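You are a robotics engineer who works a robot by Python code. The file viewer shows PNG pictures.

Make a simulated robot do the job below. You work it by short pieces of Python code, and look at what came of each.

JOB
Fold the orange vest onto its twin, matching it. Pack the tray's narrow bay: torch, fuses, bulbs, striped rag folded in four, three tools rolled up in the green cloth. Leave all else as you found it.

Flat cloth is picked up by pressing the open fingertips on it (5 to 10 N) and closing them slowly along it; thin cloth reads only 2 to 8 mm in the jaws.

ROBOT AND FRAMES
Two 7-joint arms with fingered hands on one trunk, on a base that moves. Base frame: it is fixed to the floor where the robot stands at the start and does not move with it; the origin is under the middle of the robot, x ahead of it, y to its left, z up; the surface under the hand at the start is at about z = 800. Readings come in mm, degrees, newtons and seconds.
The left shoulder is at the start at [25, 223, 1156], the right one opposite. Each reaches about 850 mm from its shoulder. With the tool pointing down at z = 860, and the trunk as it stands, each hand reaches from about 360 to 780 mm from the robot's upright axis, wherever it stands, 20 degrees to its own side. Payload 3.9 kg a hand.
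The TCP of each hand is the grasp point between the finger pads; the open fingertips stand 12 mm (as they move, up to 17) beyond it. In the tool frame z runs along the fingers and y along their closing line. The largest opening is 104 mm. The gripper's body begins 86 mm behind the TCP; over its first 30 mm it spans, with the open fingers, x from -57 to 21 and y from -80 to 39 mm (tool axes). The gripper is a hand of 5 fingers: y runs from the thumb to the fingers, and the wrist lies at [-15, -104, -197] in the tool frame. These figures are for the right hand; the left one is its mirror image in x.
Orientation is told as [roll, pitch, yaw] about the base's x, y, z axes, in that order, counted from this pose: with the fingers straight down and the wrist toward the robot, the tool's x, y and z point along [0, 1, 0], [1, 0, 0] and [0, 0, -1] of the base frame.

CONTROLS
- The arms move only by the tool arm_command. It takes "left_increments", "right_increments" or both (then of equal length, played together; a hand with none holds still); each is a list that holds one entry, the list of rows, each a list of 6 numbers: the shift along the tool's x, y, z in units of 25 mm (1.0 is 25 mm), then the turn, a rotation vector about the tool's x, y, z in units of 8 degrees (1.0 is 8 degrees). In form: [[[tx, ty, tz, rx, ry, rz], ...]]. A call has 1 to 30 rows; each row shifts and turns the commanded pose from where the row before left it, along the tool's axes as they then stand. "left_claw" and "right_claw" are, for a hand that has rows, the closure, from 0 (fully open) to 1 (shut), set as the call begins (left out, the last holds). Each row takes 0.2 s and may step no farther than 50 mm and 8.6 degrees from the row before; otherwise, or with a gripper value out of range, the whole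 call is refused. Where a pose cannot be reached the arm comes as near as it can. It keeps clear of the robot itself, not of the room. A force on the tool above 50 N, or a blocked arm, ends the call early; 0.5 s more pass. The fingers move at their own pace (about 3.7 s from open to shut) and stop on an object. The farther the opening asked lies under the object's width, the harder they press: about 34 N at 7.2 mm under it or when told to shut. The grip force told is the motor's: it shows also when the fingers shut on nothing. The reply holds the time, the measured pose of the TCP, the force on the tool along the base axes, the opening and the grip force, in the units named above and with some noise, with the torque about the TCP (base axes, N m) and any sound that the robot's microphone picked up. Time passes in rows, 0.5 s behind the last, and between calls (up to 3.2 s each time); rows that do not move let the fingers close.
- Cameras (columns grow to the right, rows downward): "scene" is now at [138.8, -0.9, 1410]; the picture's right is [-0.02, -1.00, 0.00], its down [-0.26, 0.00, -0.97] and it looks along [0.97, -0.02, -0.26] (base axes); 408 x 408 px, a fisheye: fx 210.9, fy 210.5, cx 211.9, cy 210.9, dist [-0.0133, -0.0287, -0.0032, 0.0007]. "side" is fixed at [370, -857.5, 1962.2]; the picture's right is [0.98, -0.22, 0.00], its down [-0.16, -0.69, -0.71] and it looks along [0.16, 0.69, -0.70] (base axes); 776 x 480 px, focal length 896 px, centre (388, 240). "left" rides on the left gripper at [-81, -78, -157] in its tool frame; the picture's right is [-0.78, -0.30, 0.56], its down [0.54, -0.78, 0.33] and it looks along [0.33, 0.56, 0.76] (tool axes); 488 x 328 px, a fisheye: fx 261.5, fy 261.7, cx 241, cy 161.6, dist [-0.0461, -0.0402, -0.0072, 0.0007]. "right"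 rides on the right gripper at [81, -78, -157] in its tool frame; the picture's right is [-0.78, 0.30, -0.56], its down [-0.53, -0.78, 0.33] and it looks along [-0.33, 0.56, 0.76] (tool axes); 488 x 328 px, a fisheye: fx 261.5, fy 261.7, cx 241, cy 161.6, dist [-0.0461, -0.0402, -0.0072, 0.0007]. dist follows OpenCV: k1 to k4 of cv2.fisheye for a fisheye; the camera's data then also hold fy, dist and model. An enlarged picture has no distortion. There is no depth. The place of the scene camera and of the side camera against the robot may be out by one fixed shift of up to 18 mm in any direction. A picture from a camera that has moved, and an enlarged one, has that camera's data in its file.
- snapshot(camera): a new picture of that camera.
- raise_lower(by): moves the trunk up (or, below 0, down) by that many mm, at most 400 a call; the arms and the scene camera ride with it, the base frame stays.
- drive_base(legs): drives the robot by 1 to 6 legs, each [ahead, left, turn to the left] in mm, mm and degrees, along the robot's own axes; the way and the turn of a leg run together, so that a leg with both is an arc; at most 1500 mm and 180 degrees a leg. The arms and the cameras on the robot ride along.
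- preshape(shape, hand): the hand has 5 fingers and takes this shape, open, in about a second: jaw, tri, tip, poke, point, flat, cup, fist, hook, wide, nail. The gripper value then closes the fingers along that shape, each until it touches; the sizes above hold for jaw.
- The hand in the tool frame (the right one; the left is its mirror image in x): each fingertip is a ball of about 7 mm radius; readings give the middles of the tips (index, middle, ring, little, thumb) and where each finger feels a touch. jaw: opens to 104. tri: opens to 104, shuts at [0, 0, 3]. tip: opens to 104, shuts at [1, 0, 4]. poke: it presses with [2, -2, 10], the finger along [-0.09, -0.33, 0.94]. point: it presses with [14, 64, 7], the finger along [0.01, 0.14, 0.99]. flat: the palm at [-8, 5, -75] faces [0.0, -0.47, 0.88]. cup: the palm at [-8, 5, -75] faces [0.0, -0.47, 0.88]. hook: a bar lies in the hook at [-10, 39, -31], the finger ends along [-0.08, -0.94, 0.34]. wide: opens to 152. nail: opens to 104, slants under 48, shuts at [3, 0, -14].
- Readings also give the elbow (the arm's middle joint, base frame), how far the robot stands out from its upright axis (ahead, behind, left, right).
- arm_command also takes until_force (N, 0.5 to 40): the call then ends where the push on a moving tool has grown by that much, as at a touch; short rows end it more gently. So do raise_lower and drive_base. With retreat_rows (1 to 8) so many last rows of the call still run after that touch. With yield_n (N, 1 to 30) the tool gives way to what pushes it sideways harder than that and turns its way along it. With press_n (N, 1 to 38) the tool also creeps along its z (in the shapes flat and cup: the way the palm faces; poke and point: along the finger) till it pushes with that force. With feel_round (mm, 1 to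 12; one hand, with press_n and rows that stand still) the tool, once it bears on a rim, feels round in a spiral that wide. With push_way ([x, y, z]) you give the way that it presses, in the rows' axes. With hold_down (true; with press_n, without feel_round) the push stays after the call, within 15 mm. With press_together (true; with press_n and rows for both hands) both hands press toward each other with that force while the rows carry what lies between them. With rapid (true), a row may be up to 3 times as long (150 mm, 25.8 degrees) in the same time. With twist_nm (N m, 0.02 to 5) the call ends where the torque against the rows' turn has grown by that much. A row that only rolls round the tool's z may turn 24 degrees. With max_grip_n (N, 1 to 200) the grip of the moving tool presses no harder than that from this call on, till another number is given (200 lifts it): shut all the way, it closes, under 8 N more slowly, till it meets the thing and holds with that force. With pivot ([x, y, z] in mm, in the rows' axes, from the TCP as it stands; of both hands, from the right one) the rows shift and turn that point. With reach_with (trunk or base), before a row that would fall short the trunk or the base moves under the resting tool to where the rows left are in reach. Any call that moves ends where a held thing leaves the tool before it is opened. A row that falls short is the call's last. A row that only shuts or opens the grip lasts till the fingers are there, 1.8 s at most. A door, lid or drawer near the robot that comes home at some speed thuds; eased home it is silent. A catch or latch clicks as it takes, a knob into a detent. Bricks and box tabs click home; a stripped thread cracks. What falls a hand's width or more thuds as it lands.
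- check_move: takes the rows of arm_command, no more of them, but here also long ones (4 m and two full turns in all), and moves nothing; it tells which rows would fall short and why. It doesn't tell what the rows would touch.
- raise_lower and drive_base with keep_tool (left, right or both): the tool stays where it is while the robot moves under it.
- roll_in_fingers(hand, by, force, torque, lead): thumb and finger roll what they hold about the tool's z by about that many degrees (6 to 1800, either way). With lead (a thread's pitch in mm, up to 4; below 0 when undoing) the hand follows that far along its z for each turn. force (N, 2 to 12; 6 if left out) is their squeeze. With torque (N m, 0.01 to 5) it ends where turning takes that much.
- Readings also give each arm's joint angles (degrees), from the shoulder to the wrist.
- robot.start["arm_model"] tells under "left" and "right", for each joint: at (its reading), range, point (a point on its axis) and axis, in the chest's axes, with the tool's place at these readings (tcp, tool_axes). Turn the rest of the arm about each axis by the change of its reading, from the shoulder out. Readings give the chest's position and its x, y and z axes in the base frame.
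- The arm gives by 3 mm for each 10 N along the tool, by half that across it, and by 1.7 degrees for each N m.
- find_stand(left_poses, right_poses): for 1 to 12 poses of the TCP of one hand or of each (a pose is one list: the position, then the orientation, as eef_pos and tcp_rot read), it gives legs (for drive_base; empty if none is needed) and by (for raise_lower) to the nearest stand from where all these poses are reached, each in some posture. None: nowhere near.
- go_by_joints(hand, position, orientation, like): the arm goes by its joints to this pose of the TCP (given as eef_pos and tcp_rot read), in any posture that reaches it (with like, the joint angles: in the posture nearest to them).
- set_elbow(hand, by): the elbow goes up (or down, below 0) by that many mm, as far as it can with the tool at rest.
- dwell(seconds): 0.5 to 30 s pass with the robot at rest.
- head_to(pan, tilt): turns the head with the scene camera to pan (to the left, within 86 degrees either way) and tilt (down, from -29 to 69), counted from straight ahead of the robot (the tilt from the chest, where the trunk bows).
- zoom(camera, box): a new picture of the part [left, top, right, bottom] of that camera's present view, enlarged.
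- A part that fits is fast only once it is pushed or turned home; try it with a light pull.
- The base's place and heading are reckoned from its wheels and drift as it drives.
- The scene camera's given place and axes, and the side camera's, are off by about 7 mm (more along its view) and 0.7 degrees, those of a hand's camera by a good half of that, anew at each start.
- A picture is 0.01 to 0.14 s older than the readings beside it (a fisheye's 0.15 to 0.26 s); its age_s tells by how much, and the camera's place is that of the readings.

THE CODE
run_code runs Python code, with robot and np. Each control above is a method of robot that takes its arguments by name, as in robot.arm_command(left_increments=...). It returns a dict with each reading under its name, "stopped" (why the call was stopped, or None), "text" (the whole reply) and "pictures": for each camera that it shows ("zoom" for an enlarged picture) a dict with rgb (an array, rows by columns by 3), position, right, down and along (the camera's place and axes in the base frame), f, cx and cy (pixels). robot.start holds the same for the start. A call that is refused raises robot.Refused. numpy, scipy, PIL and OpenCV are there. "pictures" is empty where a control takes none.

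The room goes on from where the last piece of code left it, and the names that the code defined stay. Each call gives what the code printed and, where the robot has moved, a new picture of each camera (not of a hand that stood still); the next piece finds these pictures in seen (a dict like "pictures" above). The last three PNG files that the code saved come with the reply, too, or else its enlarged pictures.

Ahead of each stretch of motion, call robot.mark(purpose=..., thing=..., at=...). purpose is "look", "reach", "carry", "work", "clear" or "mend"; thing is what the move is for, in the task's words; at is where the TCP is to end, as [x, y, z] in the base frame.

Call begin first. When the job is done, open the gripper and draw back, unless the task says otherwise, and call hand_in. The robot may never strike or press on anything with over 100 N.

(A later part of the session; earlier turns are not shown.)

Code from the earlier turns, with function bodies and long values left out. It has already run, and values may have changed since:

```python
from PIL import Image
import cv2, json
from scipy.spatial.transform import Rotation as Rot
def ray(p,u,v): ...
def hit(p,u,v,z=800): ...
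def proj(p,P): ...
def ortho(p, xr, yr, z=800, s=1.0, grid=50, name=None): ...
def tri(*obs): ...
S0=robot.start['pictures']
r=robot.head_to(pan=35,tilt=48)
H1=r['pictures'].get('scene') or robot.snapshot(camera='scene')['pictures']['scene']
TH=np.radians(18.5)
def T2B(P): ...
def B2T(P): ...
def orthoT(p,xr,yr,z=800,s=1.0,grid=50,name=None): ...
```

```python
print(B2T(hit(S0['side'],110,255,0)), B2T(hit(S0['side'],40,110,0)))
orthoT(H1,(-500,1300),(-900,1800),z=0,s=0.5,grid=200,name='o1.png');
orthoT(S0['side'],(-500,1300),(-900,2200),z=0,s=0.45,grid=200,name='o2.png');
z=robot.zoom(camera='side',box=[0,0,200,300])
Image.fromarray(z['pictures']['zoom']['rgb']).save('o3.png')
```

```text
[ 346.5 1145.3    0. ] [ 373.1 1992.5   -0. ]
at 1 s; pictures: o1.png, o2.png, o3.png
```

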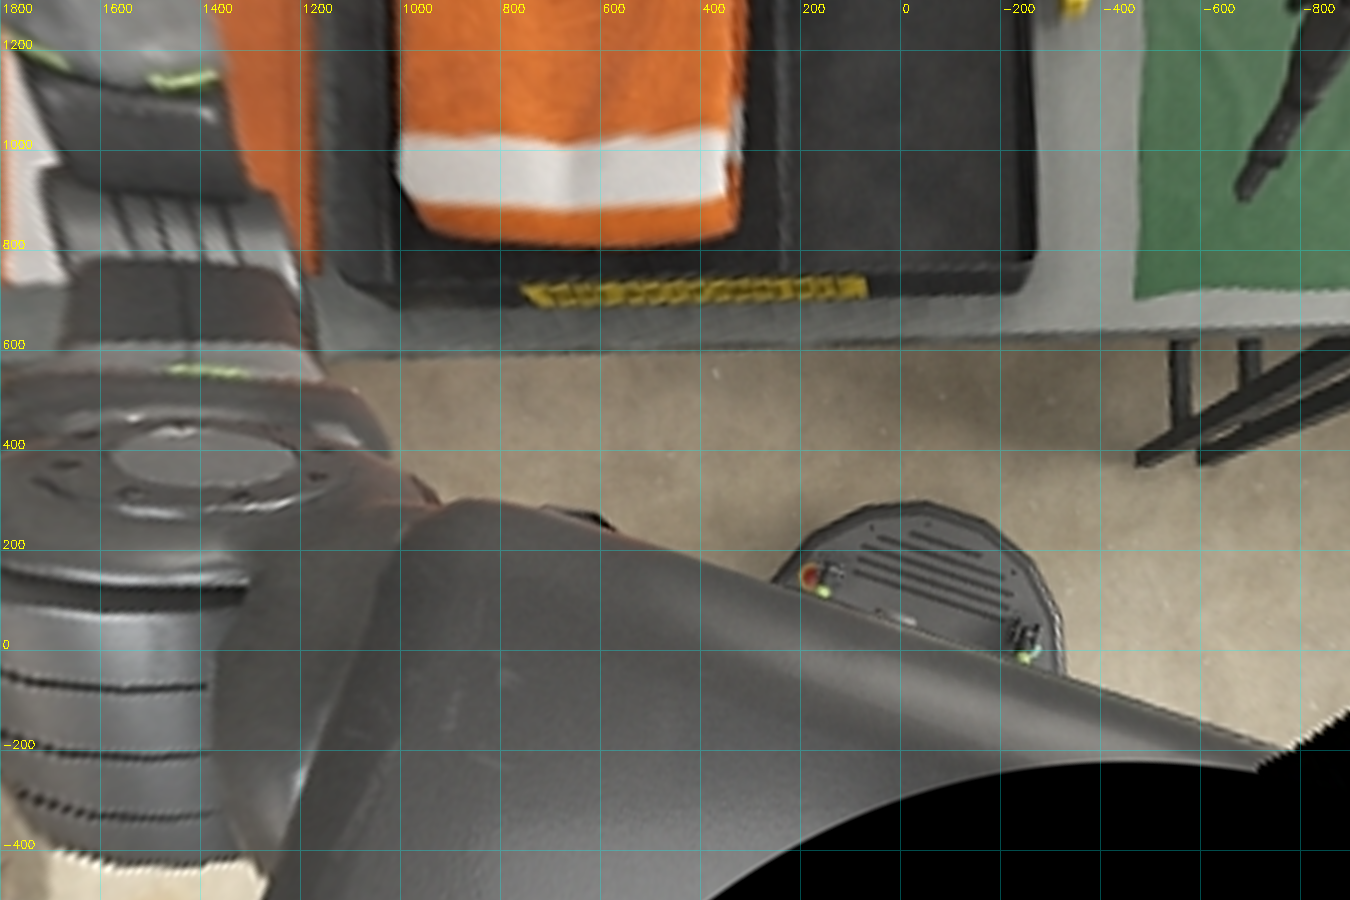

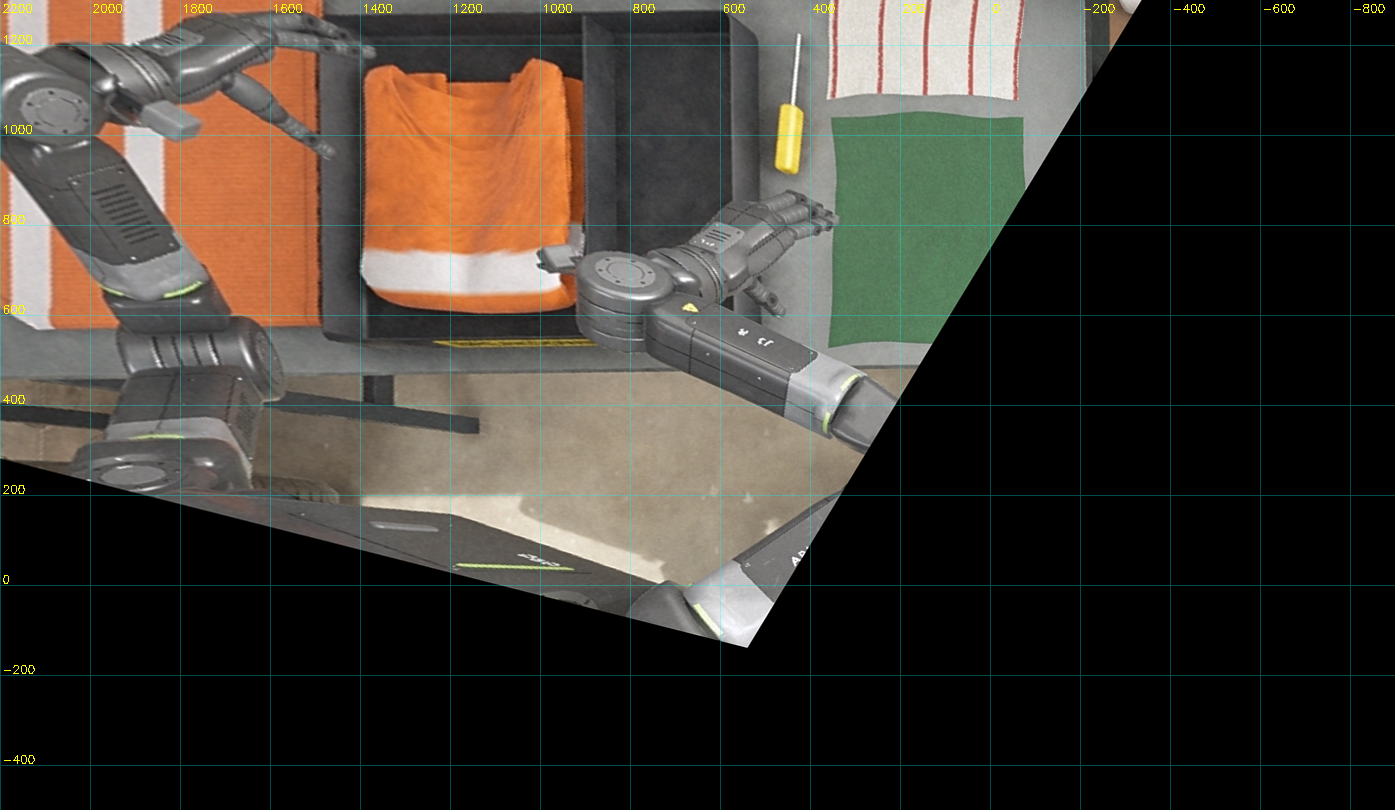

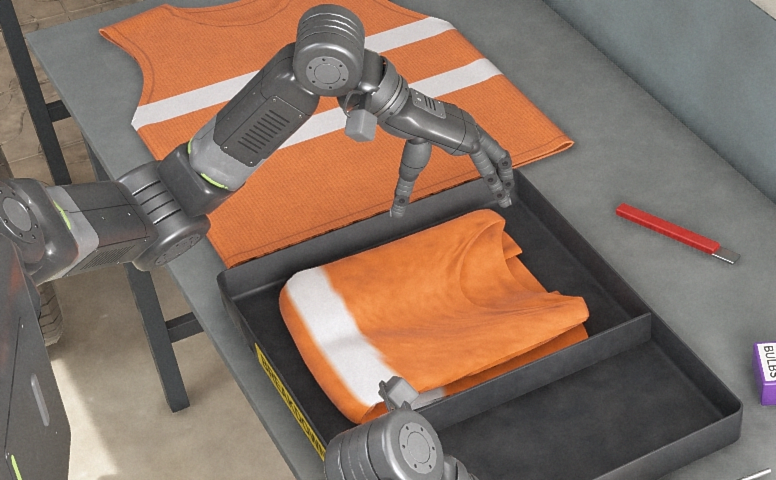

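```python
R0=np.array([[0,1,0],[1,0,0],[0,0,-1.]])
def RB(rpy): return Rot.from_euler('xyz',rpy,degrees=True).as_matrix()@R0
def rpyB(R): return Rot.from_matrix(R@R0.T).as_euler('xyz',degrees=True)
def RT(roll=0,pitch=0,yaw=0): return RB([roll,pitch,yaw+np.degrees(TH)])
ST={}
def upd(r):
    for k,v in r.items():
        if k not in('text','pictures'): ST[k]=v
    return r
upd(r)
def cur(h): return np.array(ST[h+'_eef_pos'],float), RB(ST[h+'_tcp_rot'])
def curT(h):
    p,R=cur(h); a=rpyB(R); a[2]-=np.degrees(TH); return np.r_[B2T(p),a]
def poseB(w):
    w=np.asarray(w,float); return T2B(w[:3]),RT(*w[3:6])
def pl(w):
    p,R=poseB(w); return [float(x) for x in np.r_[p,rpyB(R)]]
def show(r=None,hands=('left','right')):
    if r is not None and r.get('stopped'): print('STOPPED:',r['stopped'])
    if r is not None:
        for line in r['text'].split('\n'):
            key=line.split(':')[0]
            if key not in ST or 'sound' in key or 'heard' in key: 
                if 'pictures' not in line: print('  >',line)
    for h in hands:
        f=B2T(np.array(ST[h+'_wrist_force'],float))
        print(h[0].upper(),curT(h),'F',f,'w',ST[h+'_gripper_width'],'g',ST[h+'_grip_force'],'q',np.round(ST[h+'_joint angles']).astype(int).tolist())
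    b=ST['robot x, y, heading']; print('t',ST['t'],'base',B2T([b[0],b[1],0])[:2],round(b[2]-np.degrees(TH),1),'chest',B2T(ST['chest position']),'trunk',ST['trunk travel left (down, up)'])
show()
L=[[390,1100,805,0,0,0],[400,1100,1330,0,-50,0],[760,1100,920,0,0,0],[650,1100,820,0,0,0]]
Rr=[[380,545,805,0,0,0],[400,545,1330,0,-50,0],[760,545,920,0,0,0],[650,545,820,0,0,0]]
fs=robot.find_stand(left_poses=[pl(w) for w in L],right_poses=[pl(w) for w in Rr])
print(fs)
print(RT(0,-50,0)[:,2])
```

```text
L [571.8 247.3 983.    0.    0.2 -18.5] F [ 0.  -0.2  0. ] w 103.5 g 0.1 q [30, 49, 7, 110, 50, -98, 11]
R [ 412.1 -217.1  930.5   -0.2    0.1  -18.5] F [-0.1  0.   0.1] w 103.7 g 0.0 q [70, 31, -69, 119, 39, -98, 74]
t 1.4 base [1.2 0.8] -18.6 chest [ -12.5    5.7 1157.6] trunk [-272.0, 119.0]
{'stopped': None, 'text': 'legs: [[-75.0, 675.0, 0.0]]\nby: 0.0', 'legs': [[-75.0, 675.0, 0.0]], 'by': 0.0, 'pictures': {}}
[ 0.7  0.2 -0.6]
at 1 s; pictures: scene, side
```

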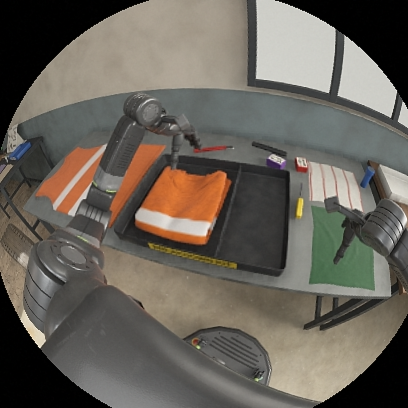

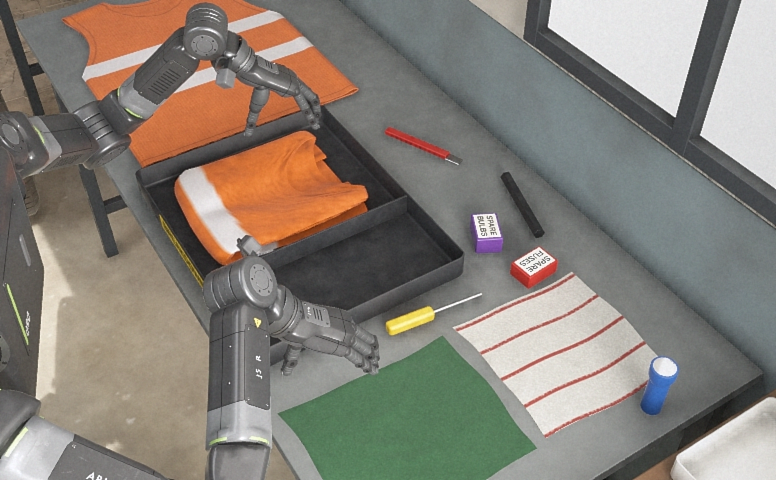

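```python
from scipy.optimize import least_squares
AM=robot.start['arm_model']
def fk(h,q,pts=False):
    m=AM[h]; R=np.eye(3); t=np.zeros(3); P=[]
    for i in range(7):
        a=np.array(m['axis'][i]); a=a/np.linalg.norm(a); p=np.array(m['point'][i])
        P.append(R@p+t)
        Ri=Rot.from_rotvec(a*np.radians(q[i]-m['at'][i])).as_matrix()
        t=R@(p-Ri@p)+t; R=R@Ri
    pos=R@np.array(m['tcp'])+t; Rt=R@np.array(m['tool_axes']).T
    return (pos,Rt,P) if pts else (pos,Rt)
def chest_now(): return np.array(ST['chest position'],float),np.array(ST['chest axes'],float).T
def chest_at(u,v,head=0,z=1157.6,off=-14.5,bow=3.06):
    Rz=Rot.from_euler('z',head+np.degrees(TH),degrees=True).as_matrix()
    return T2B([u,v,0])+Rz@np.array([off,0,z]), Rz@Rot.from_euler('y',bow,degrees=True).as_matrix()
def ik(h,w,ch,q0,reg=0.02):
    p,R=poseB(w); pc=ch[1].T@(p-ch[0]); Rc=ch[1].T@R
    rg=np.array(AM[h]['range']); lo,hi=rg[:,0]+3,rg[:,1]-3
    q0=np.clip(q0,lo+.1,hi-.1)
    def f(q):
        a,b=fk(h,q); return np.r_[a-pc,Rot.from_matrix(b@Rc.T).as_rotvec()*300,reg*(q-q0)]
    s=least_squares(f,q0,bounds=(lo,hi),max_nfev=60)
    e=f(s.x); return s.x,np.linalg.norm(e[:3]),np.degrees(np.linalg.norm(e[3:6])/300)
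def track(h,ws,ch,q0=None,n=4,verbose=True):
    q=np.array(ST[h+'_joint angles'] if q0 is None else q0,float); prev=None; out=[]
    for w in ws:
        w=np.array(w,float)
        for k in (range(1,n+1) if prev is not None else [n]):
            ww=w if prev is None else prev+(w-prev)*k/n
            q,e,ea=ik(h,ww,ch,q)
        prev=w; P=fk(h,q,True)[2]; el=B2T(ch[1]@P[3]+ch[0]); wr=B2T(ch[1]@P[5]+ch[0])
        if verbose: print(h[0],w,'err %.0f %.0f'%(e,ea),np.round(q).astype(int),'elbow',np.round(el),'wrist',np.round(wr))
        out.append((q,e,ea))
    return out
for h in('left','right'):
    a,b=fk(h,ST[h+'_joint angles']); c=chest_now(); print(c[1]@a+c[0],ST[h+'_eef_pos'])
for ub in (-20,30):
    ch=chest_at(ub,820)
    print(ub)
    track('left',[[390,1100,900,0,0,0],[390,1100,805,0,0,0],[400,1100,1100,0,-30,0],[400,1100,1330,0,-60,0],[600,1100,1100,0,-30,0],[770,1100,920,0,-10,0],[650,1100,820,0,0,0]],ch)
    track('right',[[390,545,900,0,0,0],[390,545,805,0,0,0],[400,545,1100,0,-30,0],[400,545,1330,0,-60,0],[600,545,1100,0,-30,0],[770,545,920,0,-10,0],[650,545,820,0,0,0]],ch)
```

```text
[463.  414.9 984.6] [463.8, 416.0, 983.0]
[458.3 -75.8 931.2] [459.7, -75.1, 930.5]
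-20
l [ 390. 1100.  900.    0.    0.    0.] err 0 0 [ 17  38  -4 131  33 -98  27] elbow [  85. 1244.  911.] wrist [ 286. 1115. 1097.]
l [ 390. 1100.  805.    0.    0.    0.] err 0 0 [  4  36  -7 125  24 -81  25] elbow [  29. 1232.  890.] wrist [ 286. 1115. 1002.]
l [ 400. 1100. 1100.    0.  -30.    0.] err 15 2 [ 37  49   1 141  42 -96  36] elbow [ 141. 1289.  990.] wrist [ 228. 1123. 1228.]
l [ 400. 1100. 1330.    0.  -60.    0.] err 0 0 [ 70  50  -5 139  38 -93  38] elbow [ 207. 1292. 1094.] wrist [ 177. 1115. 1338.]
l [ 600. 1100. 1100.    0.  -30.    0.] err 0 0 [ 57  39 -23 104  29 -75  28] elbow [ 224. 1242. 1017.] wrist [ 411. 1115. 1219.]
l [ 770. 1100.  920.    0.  -10.    0.] err 3 0 [ 84   8 -27   7  33 -41  -7] elbow [ 329. 1080. 1124.] wrist [ 628. 1114. 1096.]
l [ 650. 1100.  820.    0.    0.    0.] err 0 0 [ 53  23 -28  61  29 -65  12] elbow [ 249. 1161.  973.] wrist [ 546. 1115. 1017.]
r [390. 545. 900.   0.   0.   0.] err 0 0 [ 61  73 -68 132  46 -71  63] elbow [ 104.  287. 1103.] wrist [ 285.  530. 1097.]
r [390. 545. 805.   0.   0.   0.] err 0 0 [ 51  70 -74 125  29 -61  69] elbow [ 106.  295. 1070.] wrist [ 285.  530. 1002.]
r [ 400.  545. 1100.    0.  -30.    0.] err 17 2 [ 94  82 -72 141  48 -69  66] elbow [  69.  274. 1163.] wrist [ 230.  522. 1229.]
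r [ 400.  545. 1330.    0.  -60.    0.] err 0 0 [129  79 -78 139  44 -69  68] elbow [  70.  278. 1208.] wrist [ 177.  530. 1338.]
r [ 600.  545. 1100.    0.  -30.    0.] err 0 0 [106  59 -95 105  41 -52  65] elbow [ 188.  326. 1195.] wrist [ 411.  530. 1219.]
r [770. 545. 920.   0. -10.   0.] err 3 0 [ 87  10 -82   8  84 -38  -3] elbow [ 329.  561. 1124.] wrist [ 629.  531. 1096.]
r [650. 545. 820.   0.   0.   0.] err 0 0 [ 80  36 -94  61  64 -44  38] elbow [ 274.  419. 1094.] wrist [ 545.  530. 1017.]
30
l [ 390. 1100.  900.    0.    0.    0.] err 0 0 [   7   39    2  141   34 -100   29] elbow [  94. 1248.  905.] wrist [ 286. 1115. 1097.]
l [ 390. 1100.  805.    0.    0.    0.] err 0 0 [ -7  35  -1 133  23 -81  24] elbow [  29. 1230.  889.] wrist [ 286. 1115. 1002.]
l [ 400. 1100. 1100.    0.  -30.    0.] err 45 6 [ 32  77   1 141  60 -78  50] elbow [ 108. 1361. 1102.] wrist [ 260. 1145. 1251.]
l [ 400. 1100. 1330.    0.  -60.    0.] err 12 2 [ 77  60  -6 141  51 -94  45] elbow [ 219. 1325. 1132.] wrist [ 184. 1121. 1354.]
l [ 600. 1100. 1100.    0.  -30.    0.] err 0 0 [ 54  48 -25 116  33 -78  36] elbow [ 241. 1279. 1028.] wrist [ 411. 1115. 1219.]
l [ 770. 1100.  920.    0.  -10.    0.] err 0 0 [ 68  23 -37  51  35 -57  13] elbow [ 338. 1158. 1040.] wrist [ 633. 1115. 1096.]
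l [ 650. 1100.  820.    0.    0.    0.] err 0 0 [ 48  34 -37  78  35 -67  24] elbow [ 263. 1214.  971.] wrist [ 546. 1115. 1017.]
r [390. 545. 900.   0.   0.   0.] err 1 0 [ 62  80 -72 141  43 -70  68] elbow [ 122.  276. 1122.] wrist [ 287.  529. 1097.]
r [390. 545. 805.   0.   0.   0.] err 0 0 [ 50  75 -80 134  23 -61  76] elbow [ 132.  284. 1089.] wrist [ 285.  530. 1002.]
r [ 400.  545. 1100.    0.  -30.    0.] err 47 6 [ 128   87 -100  141   61  -67   59] elbow [  85.  269. 1173.] wrist [ 263.  501. 1254.]
r [ 400.  545. 1330.    0.  -60.    0.] err 14 2 [ 167   81 -108  141   56  -69   66] elbow [  79.  274. 1219.] wrist [ 185.  523. 1355.]
r [ 600.  545. 1100.    0.  -30.    0.] err 0 0 [ 133   60 -126  116   39  -48   81] elbow [ 197.  319. 1258.] wrist [ 411.  530. 1219.]
r [770. 545. 920.   0. -10.   0.] err 0 0 [  99   28 -119   51   84  -30   37] elbow [ 350.  455. 1177.] wrist [ 633.  530. 1096.]
r [650. 545. 820.   0.   0.   0.] err 0 0 [  98   40 -126   78   64  -33   61] elbow [ 317.  399. 1168.] wrist [ 545.  530. 1017.]
at 1 s; pictures: none, as the robot has not moved
```

```python
def baseT():
    b=ST['robot x, y, heading']; p=B2T([b[0],b[1],0]); return np.array([p[0],p[1],b[2]-np.degrees(TH)])
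def leg(a,b):
    # a,b: (u,v,heading) in the bench frame -> one arc leg
    th=np.radians(b[2]-a[2]); d=np.array(b[:2])-np.array(a[:2]); ang=np.radians(a[2])+th/2
    c,s=np.cos(ang),np.sin(ang); k=np.sinc(th/2/np.pi)
    return [float((c*d[0]+s*d[1])/k),float((-s*d[0]+c*d[1])/k),float(np.degrees(th))]
a=baseT(); m=np.array([-10,260,0]); e=np.array([-15,815,0])
legs=[leg(a,m),leg(m,e)]; print(legs)
robot.mark(purpose='reach',thing='orange vest',at=T2B([450,740,930]).tolist())
r=upd(robot.drive_base(legs=legs)); show(r)
r=upd(robot.head_to(pan=0,tilt=50)); 
H2=robot.snapshot(camera='scene')['pictures']['scene']
zv=robot.zoom(camera='scene',box=[80,90,340,300])['pictures']['zoom']
orthoT(zv,(280,950),(400,1250),s=1.2,grid=50,name='o1.png');
```

```text
[[-53.183065191436356, 255.14336615696868, 18.6], [-5.0, 555.0, 0.0]]
L [ 438.5 1244.8  983.4    0.1    0.1    0.2] F [-0.5 -0.   0.1] w 103.5 g 0.0 q [30, 49, 6, 110, 50, -99, 11]
R [436.5 753.9 930.2  -0.    0.2   0.2] F [-0.1 -0.2  0.2] w 103.7 g 0.1 q [70, 31, -69, 119, 39, -98, 73]
t 6.6 base [-27.4 828.8] 0.3 chest [ -37.2  829.  1157.6] trunk [-273.0, 119.0]
at 8 s; pictures: scene, right, left, side, o1.png
```

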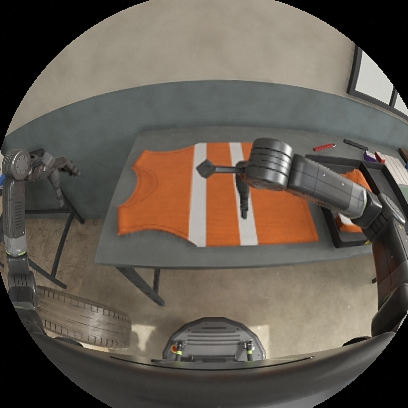

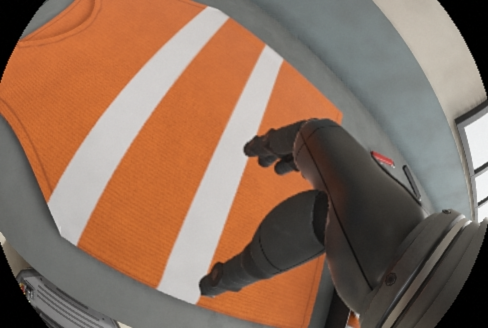

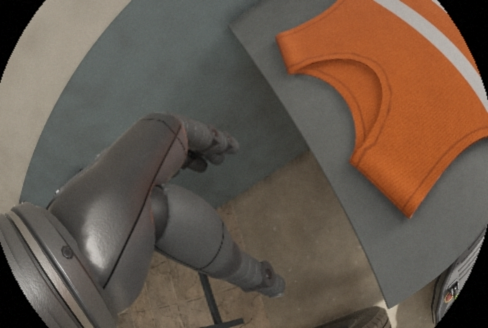

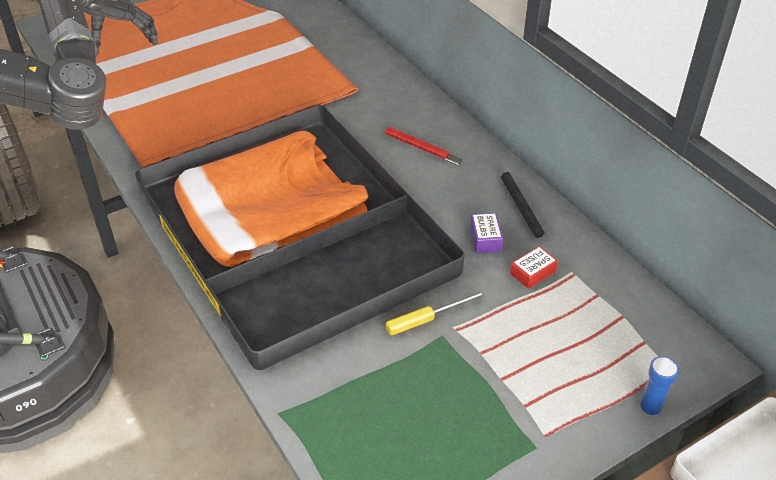

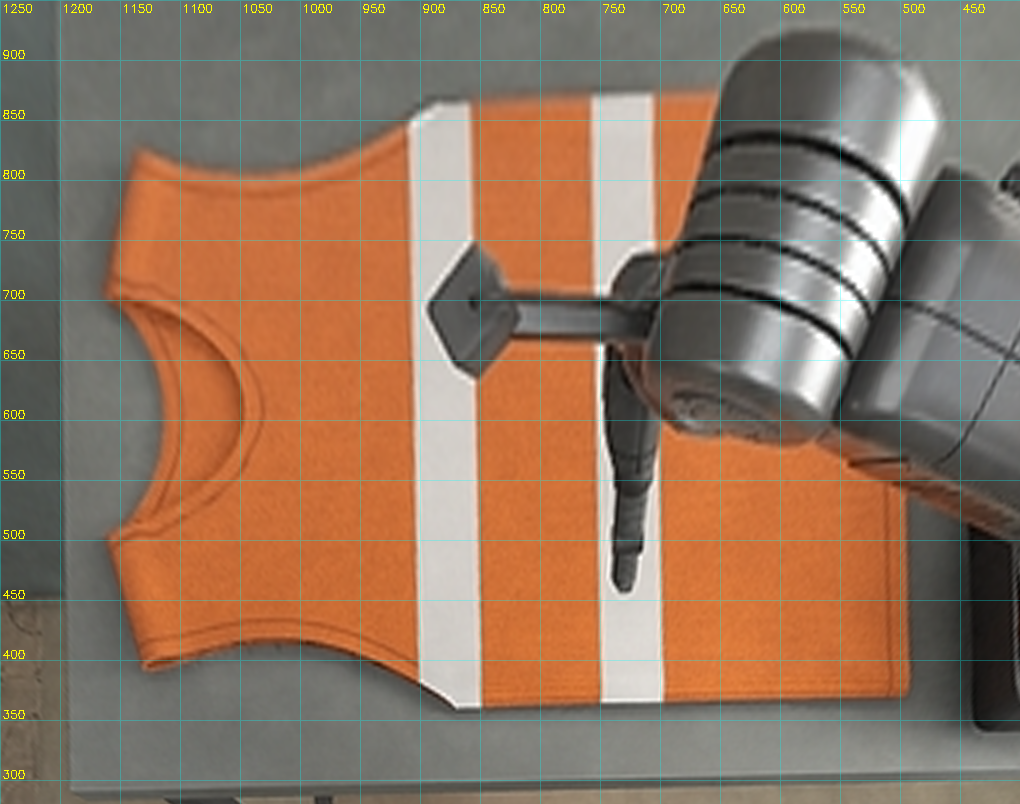

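```python
S1=dict(seen)
a=orthoT(S1['left'],(280,900),(850,1250),z=803,s=1.4,grid=50)
b=orthoT(S1['right'],(280,900),(430,1050),z=803,s=1.4,grid=50)
Image.fromarray(np.hstack([a,b])).save('o1.png')
orthoT(S1['side'],(300,1050),(-520,600),s=1.3,grid=50,name='o2.png');
for z in (0,150,300,450,600):
    print(z,B2T(hit(H2,131,330,z)),B2T(hit(H2,100,305,z)),B2T(hit(H2,100,348,z)),B2T(hit(S1['side'],38,205,z)))
zt=robot.zoom(camera='scene',box=[10,250,200,380])['pictures']['zoom']
Image.fromarray(zt['rgb']).save('o3.png')
```

```text
0 [ 138.5 1344.5    0. ] [ 274.1 1600.7    0. ] [ -43.2 1564.4    0. ] [ 222.3 1485.5    0. ]
150 [ 132.6 1287.   150. ] [ 253.  1514.5  150. ] [ -28.7 1482.2  150. ] [ 211.3 1300.8  150. ]
300 [ 126.8 1229.5  300. ] [ 232.  1428.3  300. ] [ -14.2 1400.1  300. ] [ 200.3 1116.1  300. ]
450 [ 121. 1172.  450.] [ 211.  1342.1  450. ] [   0.4 1318.   450. ] [189.4 931.4 450. ]
600 [ 115.1 1114.6  600. ] [ 189.9 1255.9  600. ] [  14.9 1235.8  600. ] [178.4 746.7 600. ]
at 8 s; pictures: o1.png, o2.png, o3.png
```

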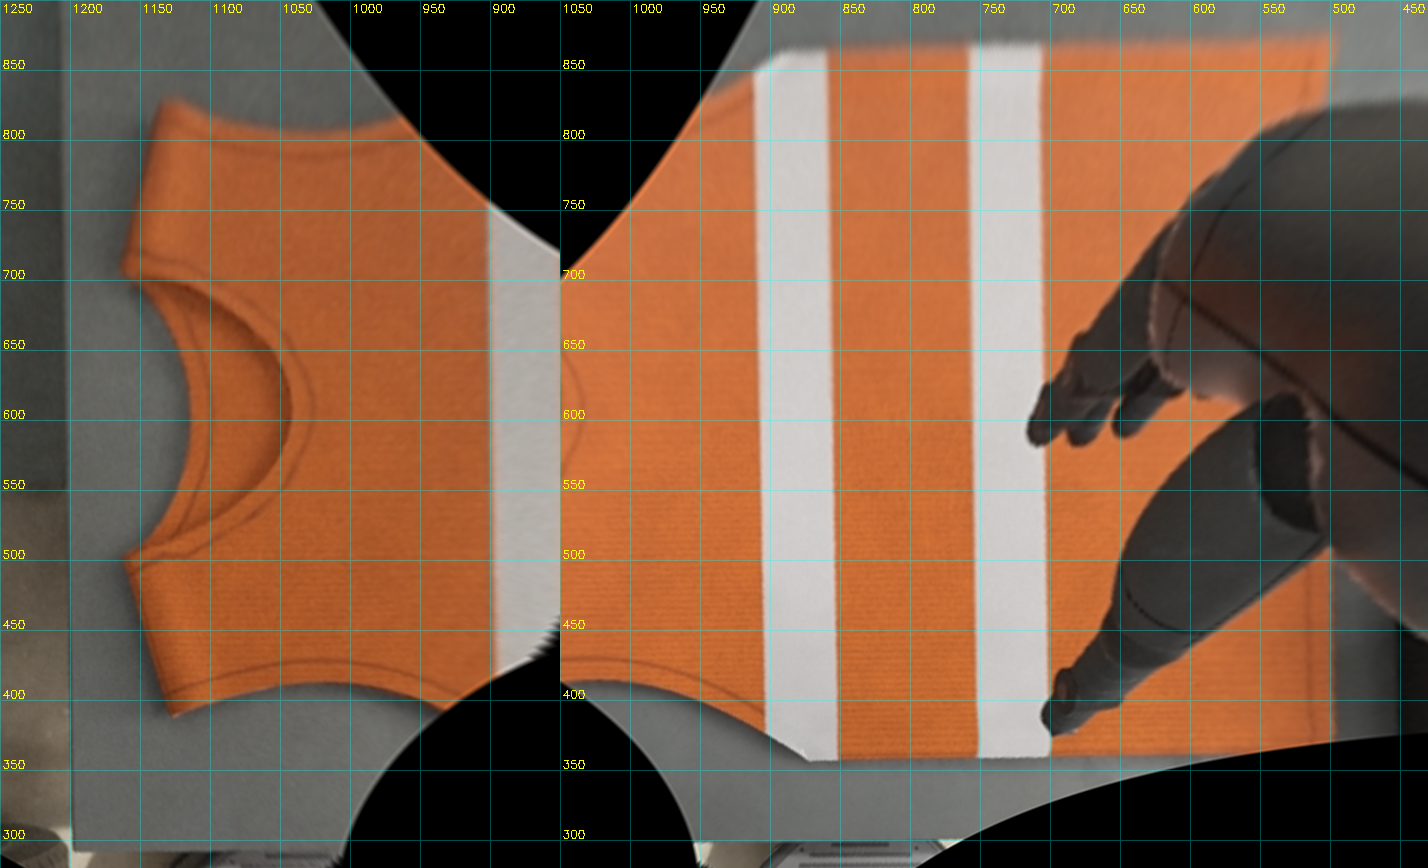

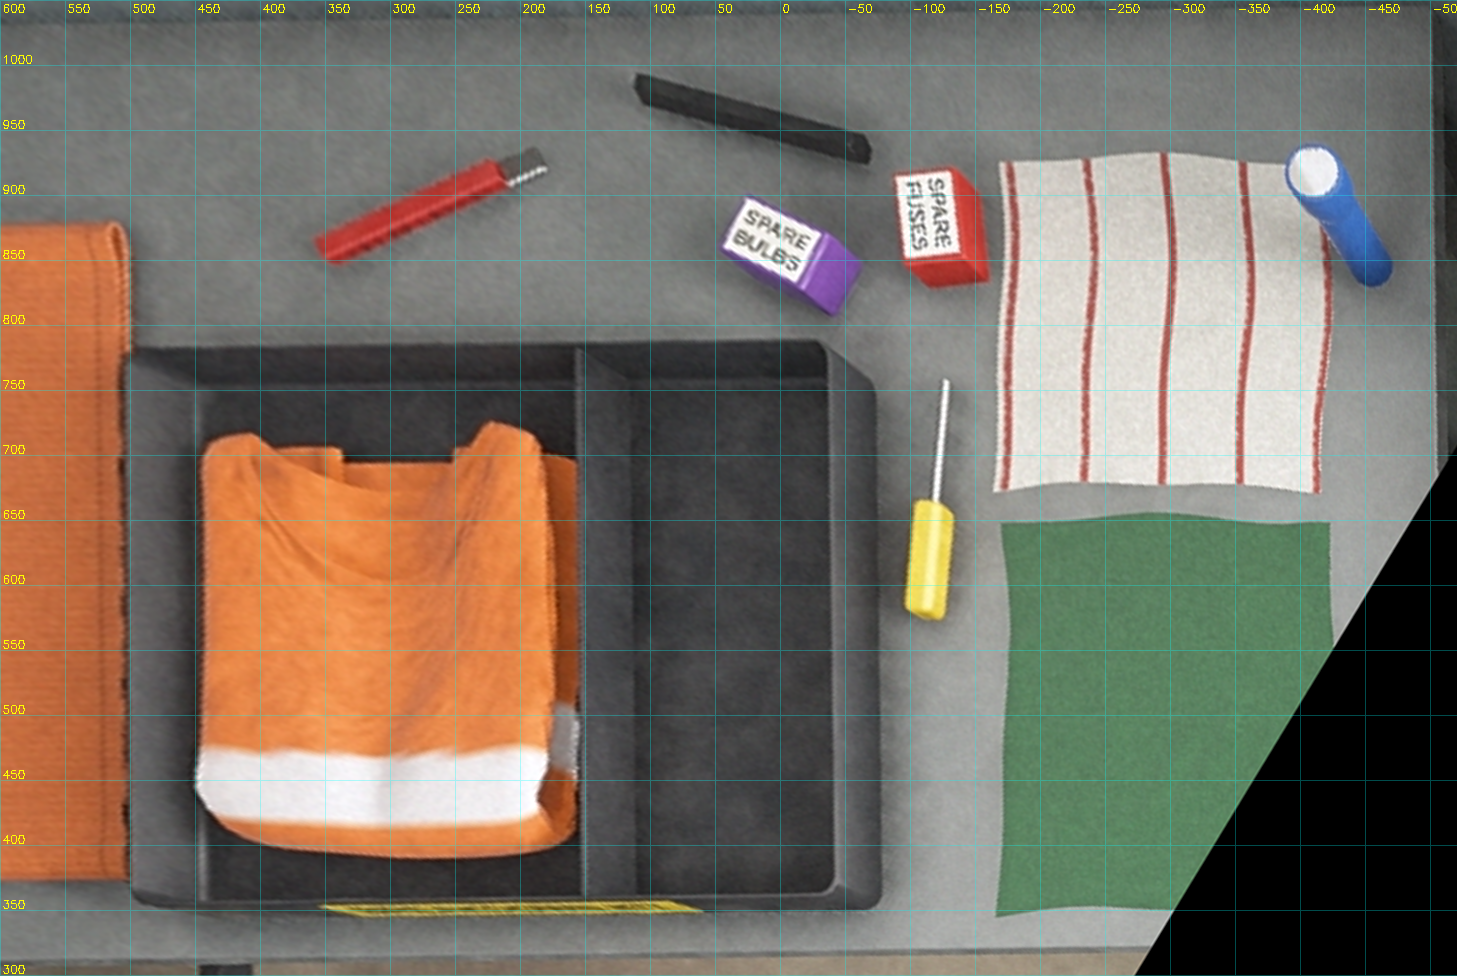

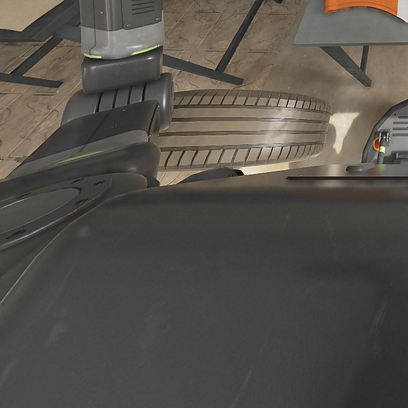

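```python
from scipy.interpolate import PchipInterpolator
def plan(paths,v=42,w=7.5,ramp=2,start=None,nmin=1):
    hs=list(paths); W={}
    for h in hs:
        s0=curT(h) if not start or h not in start else np.array(start[h],float)
        ws=[s0]
        for p in paths[h]:
            p=np.array([ws[-1][i] if (i>=len(p) or p[i] is None) else p[i] for i in range(6)],float); ws.append(p)
        W[h]=np.array(ws)
    n=len(W[hs[0]]); 
    def cost(a,b):
        ang=np.degrees(Rot.from_matrix(RT(*a[3:]).T@RT(*b[3:])).magnitude())
        return max(np.linalg.norm(a[:3]-b[:3])/v,ang/w)
    seg=[max(max(cost(W[h][i],W[h][i+1]) for h in hs),1e-3) for i in range(n-1)]
    kn=np.r_[0,np.cumsum(seg)]
    F={h:PchipInterpolator(kn,W[h]) for h in hs}
    ss=np.linspace(0,kn[-1],241); D={h:F[h](ss) for h in hs}
    dl=np.zeros(240)
    for h in hs:
        Rs=Rot.from_euler('xyz',D[h][:,3:],degrees=True)
        ang=np.degrees((Rs[:-1].inv()*Rs[1:]).magnitude())
        dl=np.maximum(dl,np.maximum(np.linalg.norm(np.diff(D[h][:,:3],axis=0),axis=1)/v,ang/w))
    L=np.r_[0,np.cumsum(dl+1e-9)]; tot=L[-1]
    N=max(nmin,int(np.ceil(tot)))
    while True:
        k=np.arange(N); sp=np.minimum(1,np.minimum((k+1)/(ramp+1),(N-k)/(ramp+1)))
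        if sp.sum()>=tot: break
        N+=1
    Ls=np.cumsum(sp)/sp.sum()*tot
    sk=np.interp(Ls,L,ss)
    return {h:np.vstack([W[h][0],F[h](sk)]) for h in hs}
def rows_of(P):
    rows=[]; p,R=poseB(P[0])
    for w in P[1:]:
        p2,R2=poseB(w)
        rows.append([float(x) for x in np.r_[R.T@(p2-p)/25,np.degrees(Rot.from_matrix(R.T@R2).as_rotvec())/8]]); p,R=p2,R2
    return rows
def check(paths,**kw):
    P=plan(paths,**kw); a={}
    for h in P:
        Q=P[h]
        if len(Q)>31: Q=Q[np.round(np.linspace(0,len(Q)-1,31)).astype(int)]
        a[h+'_increments']=[rows_of(Q)]
    r=robot.check_move(**a); print(len(next(iter(P.values())))-1,'rows;',r['text']); return r
LAST={}
def go(paths,claw=None,v=42,w=7.5,ramp=2,still=0,nmin=1,start=None,quiet=False,**kw):
    P=plan(paths,v=v,w=w,ramp=ramp,nmin=nmin,start=start); R_={h:rows_of(P[h])+[[0.]*6]*still for h in P}
    n=len(next(iter(R_.values()))); k=int(np.ceil(n/30)); cuts=np.round(np.linspace(0,n,k+1)).astype(int)
    for i in range(k):
        a={h+'_increments':[R_[h][cuts[i]:cuts[i+1]]] for h in P}
        if claw and i==0:
            for h,c in claw.items(): a[h+'_claw']=float(c)
        r=upd(robot.arm_command(**a,**kw)); LAST.update(r['pictures'])
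        if r['stopped']: break
    if not quiet: show(r,hands=list(P))
    return r
def hold(hands,n,claw=None,**kw):
    a={h+'_increments':[[[0.]*6]*n] for h in hands}
    if claw:
        for h,c in claw.items(): a[h+'_claw']=float(c)
    r=upd(robot.arm_command(**a,**kw)); LAST.update(r['pictures']); show(r,hands=hands); return r
def cl(wd): return float(np.clip(1-wd/104,0,1))
def mark(purpose,thing,at): robot.mark(purpose=purpose,thing=thing,at=[float(x) for x in T2B(at[:3])])
paths={'left':[[430,1115,900,0,0,0],[428,1098,835,0,0,0]],'right':[[400,575,900,0,0,0],[393,540,835,0,0,0]]}
check(paths)
mark('reach','orange vest, near hem and shoulder corners',[393,540,815])
r=go(paths,claw={'left':cl(52),'right':cl(52)})
print(r['text'])
```

```text
9 rows; every row is in reach
left fingertips at the last pose, as now bent (base frame): [[114.0, 1188.0, 834.0], [110.0, 1205.0, 833.0], [106.0, 1221.0, 837.0], [98.0, 1234.0, 856.0], [2.0, 1157.0, 834.0]]
right fingertips at the last pose, as now bent (base frame): [[254.0, 659.0, 832.0], [260.0, 644.0, 831.0], [265.0, 627.0, 835.0], [268.0, 613.0, 854.0], [145.0, 617.0, 833.0]]
L [ 427.3 1096.6  836.1    0.1    0.1    0.2] F [-0.2 -0.2  0.3] w 51.5 g 0.0 q [17, 36, -13, 120, 26, -86, 27]
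R [391.8 538.9 835.6   0.    0.1  -0.2] F [-0.1 -0.1  0. ] w 51.3 g 0.0 q [48, 73, -66, 126, 36, -62, 63]
t 10.9 base [-27.5 829.1] 0.4 chest [ -38.2  828.8 1158.1] trunk [-273.0, 119.0]
t: 10.9
left_eef_pos: [57.3, 1175.5, 836.1]
left_tcp_rot: [0.1, 0.1, 18.7]
left_wrist_force: [-0.1, -0.2, 0.3]
left_moment: [0.03, 0.01, 0.02]
left_gripper_width: 51.5
left_grip_force: 0.0
left_shape: jaw
left_fingertips: [[-5.7, 33.2, 4.0], [11.1, 32.3, 3.9], [27.8, 33.8, 0.7], [43.2, 35.5, -12.4], [-0.2, -34.3, 2.2]]
left_joint angles: [16.9, 35.6, -13.4, 120.1, 25.6, -86.5, 27.1]
left_elbow: [-314.0, 1202.0, 900.0]
right_eef_pos: [200.5, 635.4, 835.6]
right_tcp_rot: [0.0, 0.1, 18.3]
right_wrist_force: [-0.1, -0.1, 0.0]
right_moment: [0.02, -0.02, 0.0]
right_gripper_width: 51.3
right_grip_force: 0.0
right_shape: jaw
right_fingertips: [[6.3, 34.0, 4.2], [-11.2, 32.6, 3.9], [-27.2, 33.9, 0.0], [-43.0, 34.7, -11.8], [0.2, -32.2, 3.1]]
right_joint angles: [48.1, 72.8, -65.6, 126.4, 36.0, -62.1, 63.2]
right_elbow: [-9.0, 313.0, 1082.0]
left joints allow a turn about the tool's z of: [210.0, -80.0]
right joints allow a turn about the tool's z of: [110.0, -220.0]
trunk travel left (down, up): [-273.0, 119.0]
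robot x, y, heading: [-289.1, 777.5, 18.9]
stands out: [520.0, 380.0, 490.0, 600.0]
chest position: [-299.2, 773.8, 1158.1]
chest axes: [[0.9456, 0.3211, -0.0521], [-0.3215, 0.9469, 0.0005], [0.0495, 0.0163, 0.9986]]
head pan, tilt: [0.1, 50.1]
at 11 s; pictures: scene, right, left, side
```

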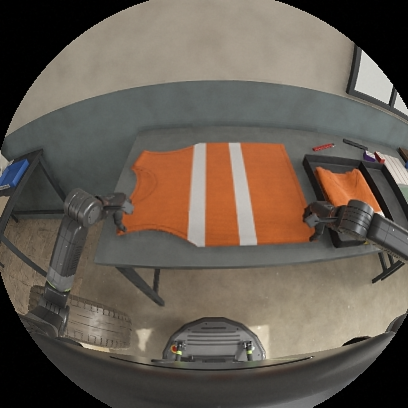

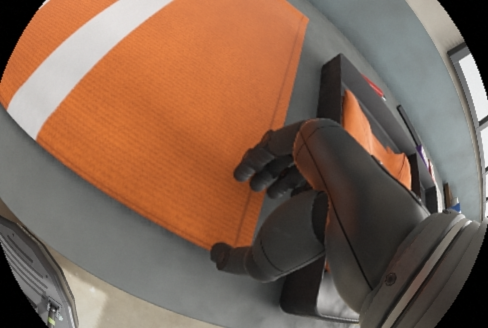

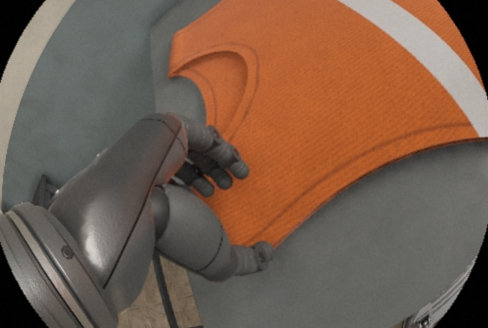

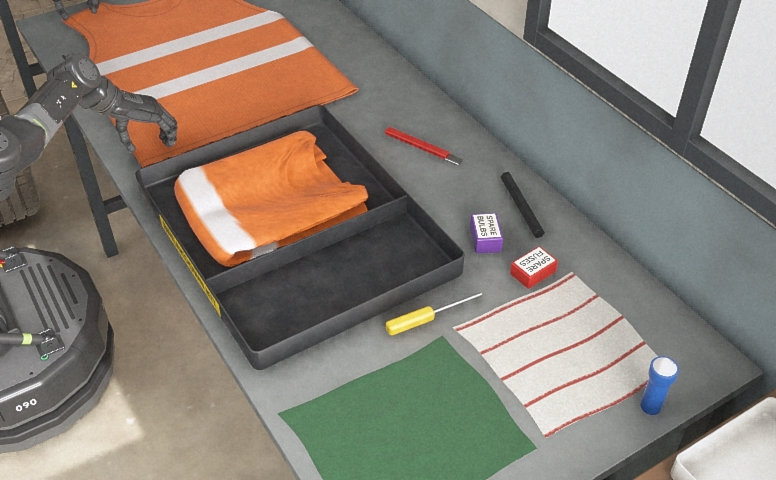

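```python
def tipsT(h):
    p,R=cur(h); return B2T(p+np.array(ST[h+'_fingertips'])@R.T)
def otips(p,h,xr,yr,z=803,s=3,grid=20,extra=()):
    im=orthoT(p,xr,yr,z=z,s=s,grid=grid)
    for t in list(tipsT(h))+list(extra):
        cv2.circle(im,(int((yr[1]-t[1])*s),int((xr[1]-t[0])*s)),int(7*s),(0,0,255),1)
    return im
def save(name,*ims):
    H=max(i.shape[0] for i in ims)
    Image.fromarray(np.hstack([np.pad(i,((0,H-i.shape[0]),(0,4),(0,0))) for i in ims])).save(name)
save('o1.png',otips(seen['left'],'left',(330,530),(980,1200)),otips(seen['right'],'right',(310,510),(430,650)))
```

```text
at 11 s; pictures: o1.png
```

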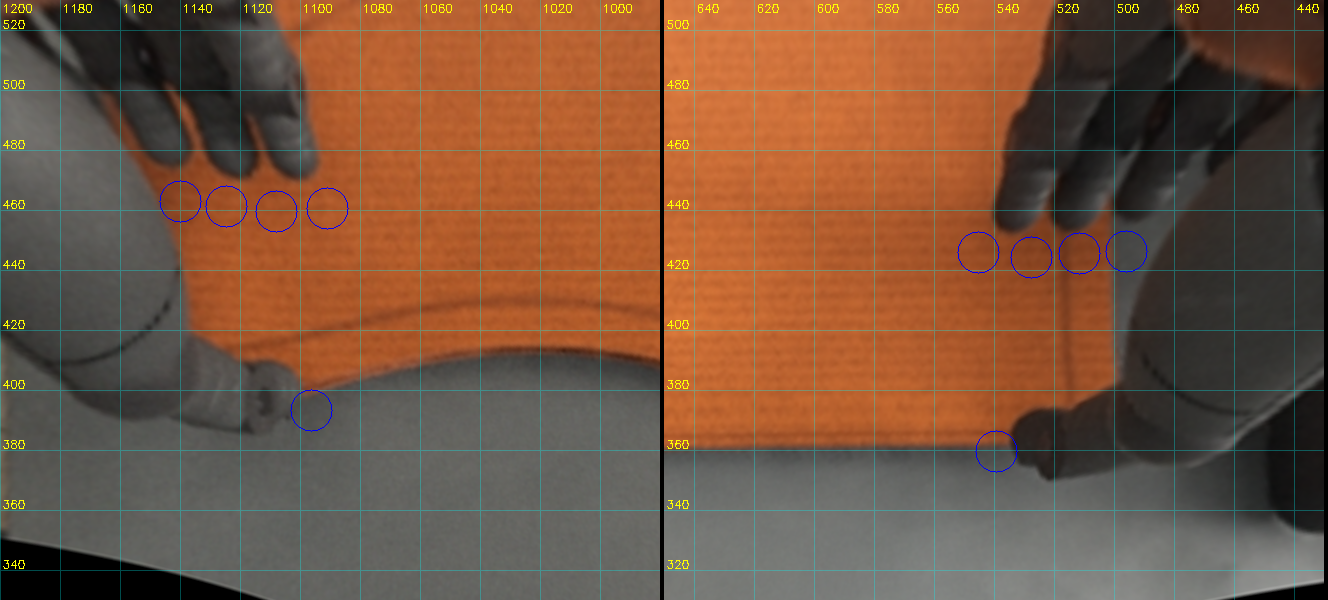

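```python
r=go({'left':[[428,1099,824,0,0,0]],'right':[[389,537,824,0,0,0]]},v=8,ramp=0,still=6,press_n=7)
mark('work','pinch the orange vest',[389,537,814])
r=hold(['left','right'],12,claw={'left':1,'right':1},press_n=7)
print(r['text'])
```

```text
L [ 428.3 1099.1  815.6    0.    -0.7   -0.3] F [-0.7 -0.1  6.2] w 52.0 g 0.1 q [14, 36, -14, 118, 24, -82, 26]
R [389.6 537.3 815.9   0.   -0.6   0.4] F [-1.   0.4  6.5] w 51.3 g 0.0 q [45, 72, -67, 125, 32, -59, 64]
t 12.9 base [-27.5 829.1] 0.4 chest [ -39.8  829.  1158.1] trunk [-273.0, 119.0]
L [ 428.5 1099.4  817.5   -0.1   -0.6   -0.4] F [-0.7 -0.6  6.8] w 0.0 g 34.3 q [14, 36, -14, 118, 25, -82, 26]
R [389.8 537.3 816.7   0.1  -0.5   0.4] F [1.1 0.5 7.6] w 0.0 g 33.9 q [45, 72, -66, 125, 32, -59, 64]
t 17.9 base [-27.5 829.1] 0.4 chest [ -39.6  828.9 1158.1] trunk [-273.0, 119.0]
t: 17.9
left_eef_pos: [57.5, 1178.5, 817.5]
left_tcp_rot: [-0.1, -0.6, 18.1]
left_wrist_force: [-0.5, -0.8, 6.8]
left_mean force: [-0.05, -0.97, 7.17]
left_moment: [0.01, -0.07, 0.02]
left_gripper_width: 0.0
left_grip_force: 34.3
left_shape: jaw
left_fingertips: [[-6.1, 9.2, 5.9], [11.9, 6.5, 3.9], [27.9, -0.3, 0.1], [42.9, 2.1, -11.9], [-1.0, -7.6, 2.5]]
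left_joint angles: [14.5, 35.6, -13.5, 118.2, 24.7, -81.9, 26.0]
left_elbow: [-325.0, 1199.0, 897.0]
right_eef_pos: [199.2, 633.2, 816.7]
right_tcp_rot: [0.1, -0.5, 18.9]
right_wrist_force: [0.9, 0.8, 7.6]
right_mean force: [0.87, 0.9, 6.97]
right_moment: [0.03, -0.07, 0.0]
right_gripper_width: 0.0
right_grip_force: 33.9
right_shape: jaw
right_fingertips: [[6.0, 9.4, 4.2], [-11.4, 10.3, 4.7], [-27.7, 1.3, 0.3], [-41.5, 4.3, -11.7], [0.4, -6.7, 2.0]]
right_joint angles: [45.4, 72.5, -66.5, 124.9, 32.4, -58.9, 64.1]
right_elbow: [-12.0, 312.0, 1076.0]
left joints allow a turn about the tool's z of: [210.0, -90.0]
right joints allow a turn about the tool's z of: [110.0, -220.0]
trunk travel left (down, up): [-273.0, 119.0]
robot x, y, heading: [-289.1, 777.5, 18.9]
stands out: [500.0, 380.0, 490.0, 600.0]
chest position: [-300.6, 773.5, 1158.1]
chest axes: [[0.9457, 0.3211, -0.0508], [-0.3215, 0.9469, 0.0004], [0.0482, 0.016, 0.9987]]
head pan, tilt: [0.1, 50.1]
at 18 s; pictures: scene, right, left, side
```

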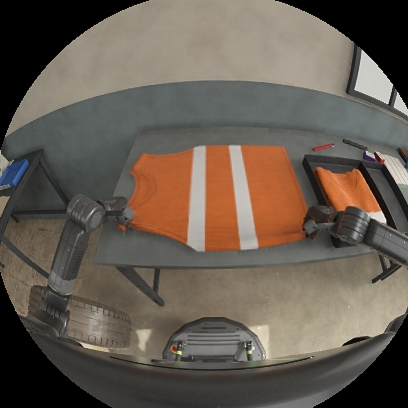

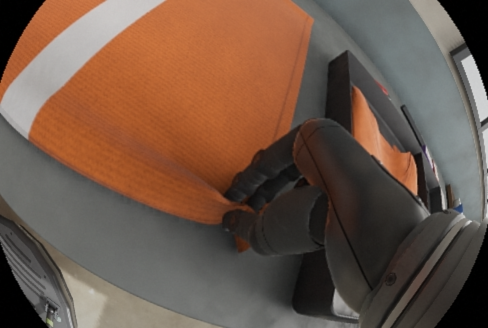

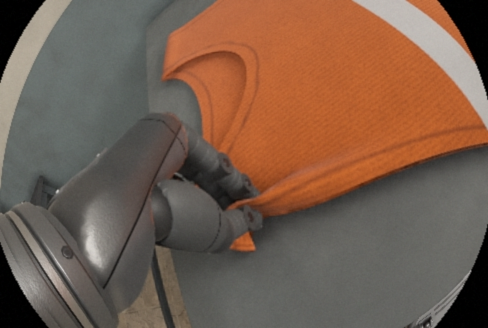

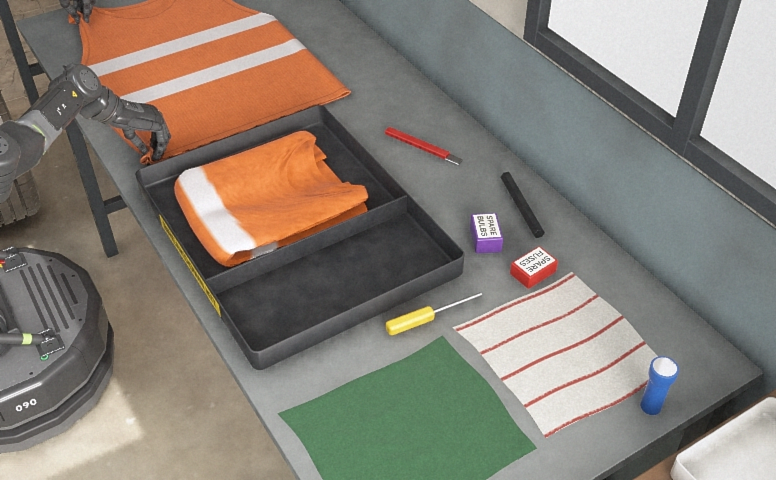

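```python
ch=chest_now()
track('left',[[428,1099,817,0,0,0],[470,1099,950,0,-10,0],[480,1099,1100,0,-30,0],[450,1099,1250,0,-48,0],[420,1099,1320,0,-56,0]],ch)
track('right',[[390,537,817,0,0,0],[432,537,950,0,-10,0],[442,537,1100,0,-30,0],[412,537,1250,0,-48,0],[382,537,1320,0,-56,0]],ch)
mark('work','turn the orange vest face down',[432,537,950])
r=go({'left':[[435,1099,860,0,-2,0],[470,1099,950,0,-10,0]],'right':[[397,537,860,0,-2,0],[432,537,950,0,-10,0]]},v=25)
```

```text
l [ 428. 1099.  817.    0.    0.    0.] err 0 0 [ 15  35 -14 118  25 -82  26] elbow [  73. 1237.  898.] wrist [ 324. 1114. 1014.]
l [ 470. 1099.  950.    0.  -10.    0.] err 0 0 [ 31  36 -11 122  29 -92  26] elbow [ 140. 1240.  929.] wrist [ 333. 1114. 1126.]
l [ 480. 1099. 1100.    0.  -30.    0.] err 0 0 [ 43  36  -7 129  28 -93  27] elbow [ 183. 1244.  967.] wrist [ 291. 1114. 1219.]
l [ 450. 1099. 1250.    0.  -48.    0.] err 0 0 [ 60  37  -5 134  30 -97  28] elbow [ 230. 1246. 1032.] wrist [ 234. 1114. 1304.]
l [ 420. 1099. 1320.    0.  -56.    0.] err 0 0 [  71   37   -4  135   31 -100   28] elbow [ 249. 1247. 1076.] wrist [ 198. 1114. 1344.]
r [390. 537. 817.   0.   0.   0.] err 0 0 [ 46  72 -66 125  33 -60  64] elbow [  89.  299. 1074.] wrist [ 285.  522. 1014.]
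r [432. 537. 950.   0. -10.   0.] err 0 0 [ 58  74 -58 129  43 -67  59] elbow [  95.  295. 1104.] wrist [ 295.  522. 1126.]
r [ 442.  537. 1100.    0.  -30.    0.] err 0 0 [ 68  78 -48 136  43 -68  61] elbow [  81.  287. 1134.] wrist [ 253.  522. 1218.]
r [ 412.  537. 1250.    0.  -48.    0.] err 0 0 [ 81  79 -38 139  47 -72  59] elbow [  77.  286. 1156.] wrist [ 196.  522. 1304.]
r [ 382.  537. 1320.    0.  -56.    0.] err 0 0 [ 89  78 -32 139  51 -76  57] elbow [  84.  287. 1167.] wrist [ 160.  522. 1344.]
L [ 471.3 1098.3  945.3    0.2   -9.6    0. ] F [ 0.1 -1.1 -0.9] w 0.0 g 34.2 q [30, 36, -12, 122, 28, -92, 26]
R [432.1 536.1 945.3   0.2  -9.3  -0.1] F [ 0.1  0.7 -0.5] w 0.0 g 34.1 q [56, 74, -56, 129, 44, -67, 59]
t 20.7 base [-27.5 829.1] 0.4 chest [ -37.7  828.7 1158.1] trunk [-273.0, 119.0]
at 21 s; pictures: scene, right, left, side
```

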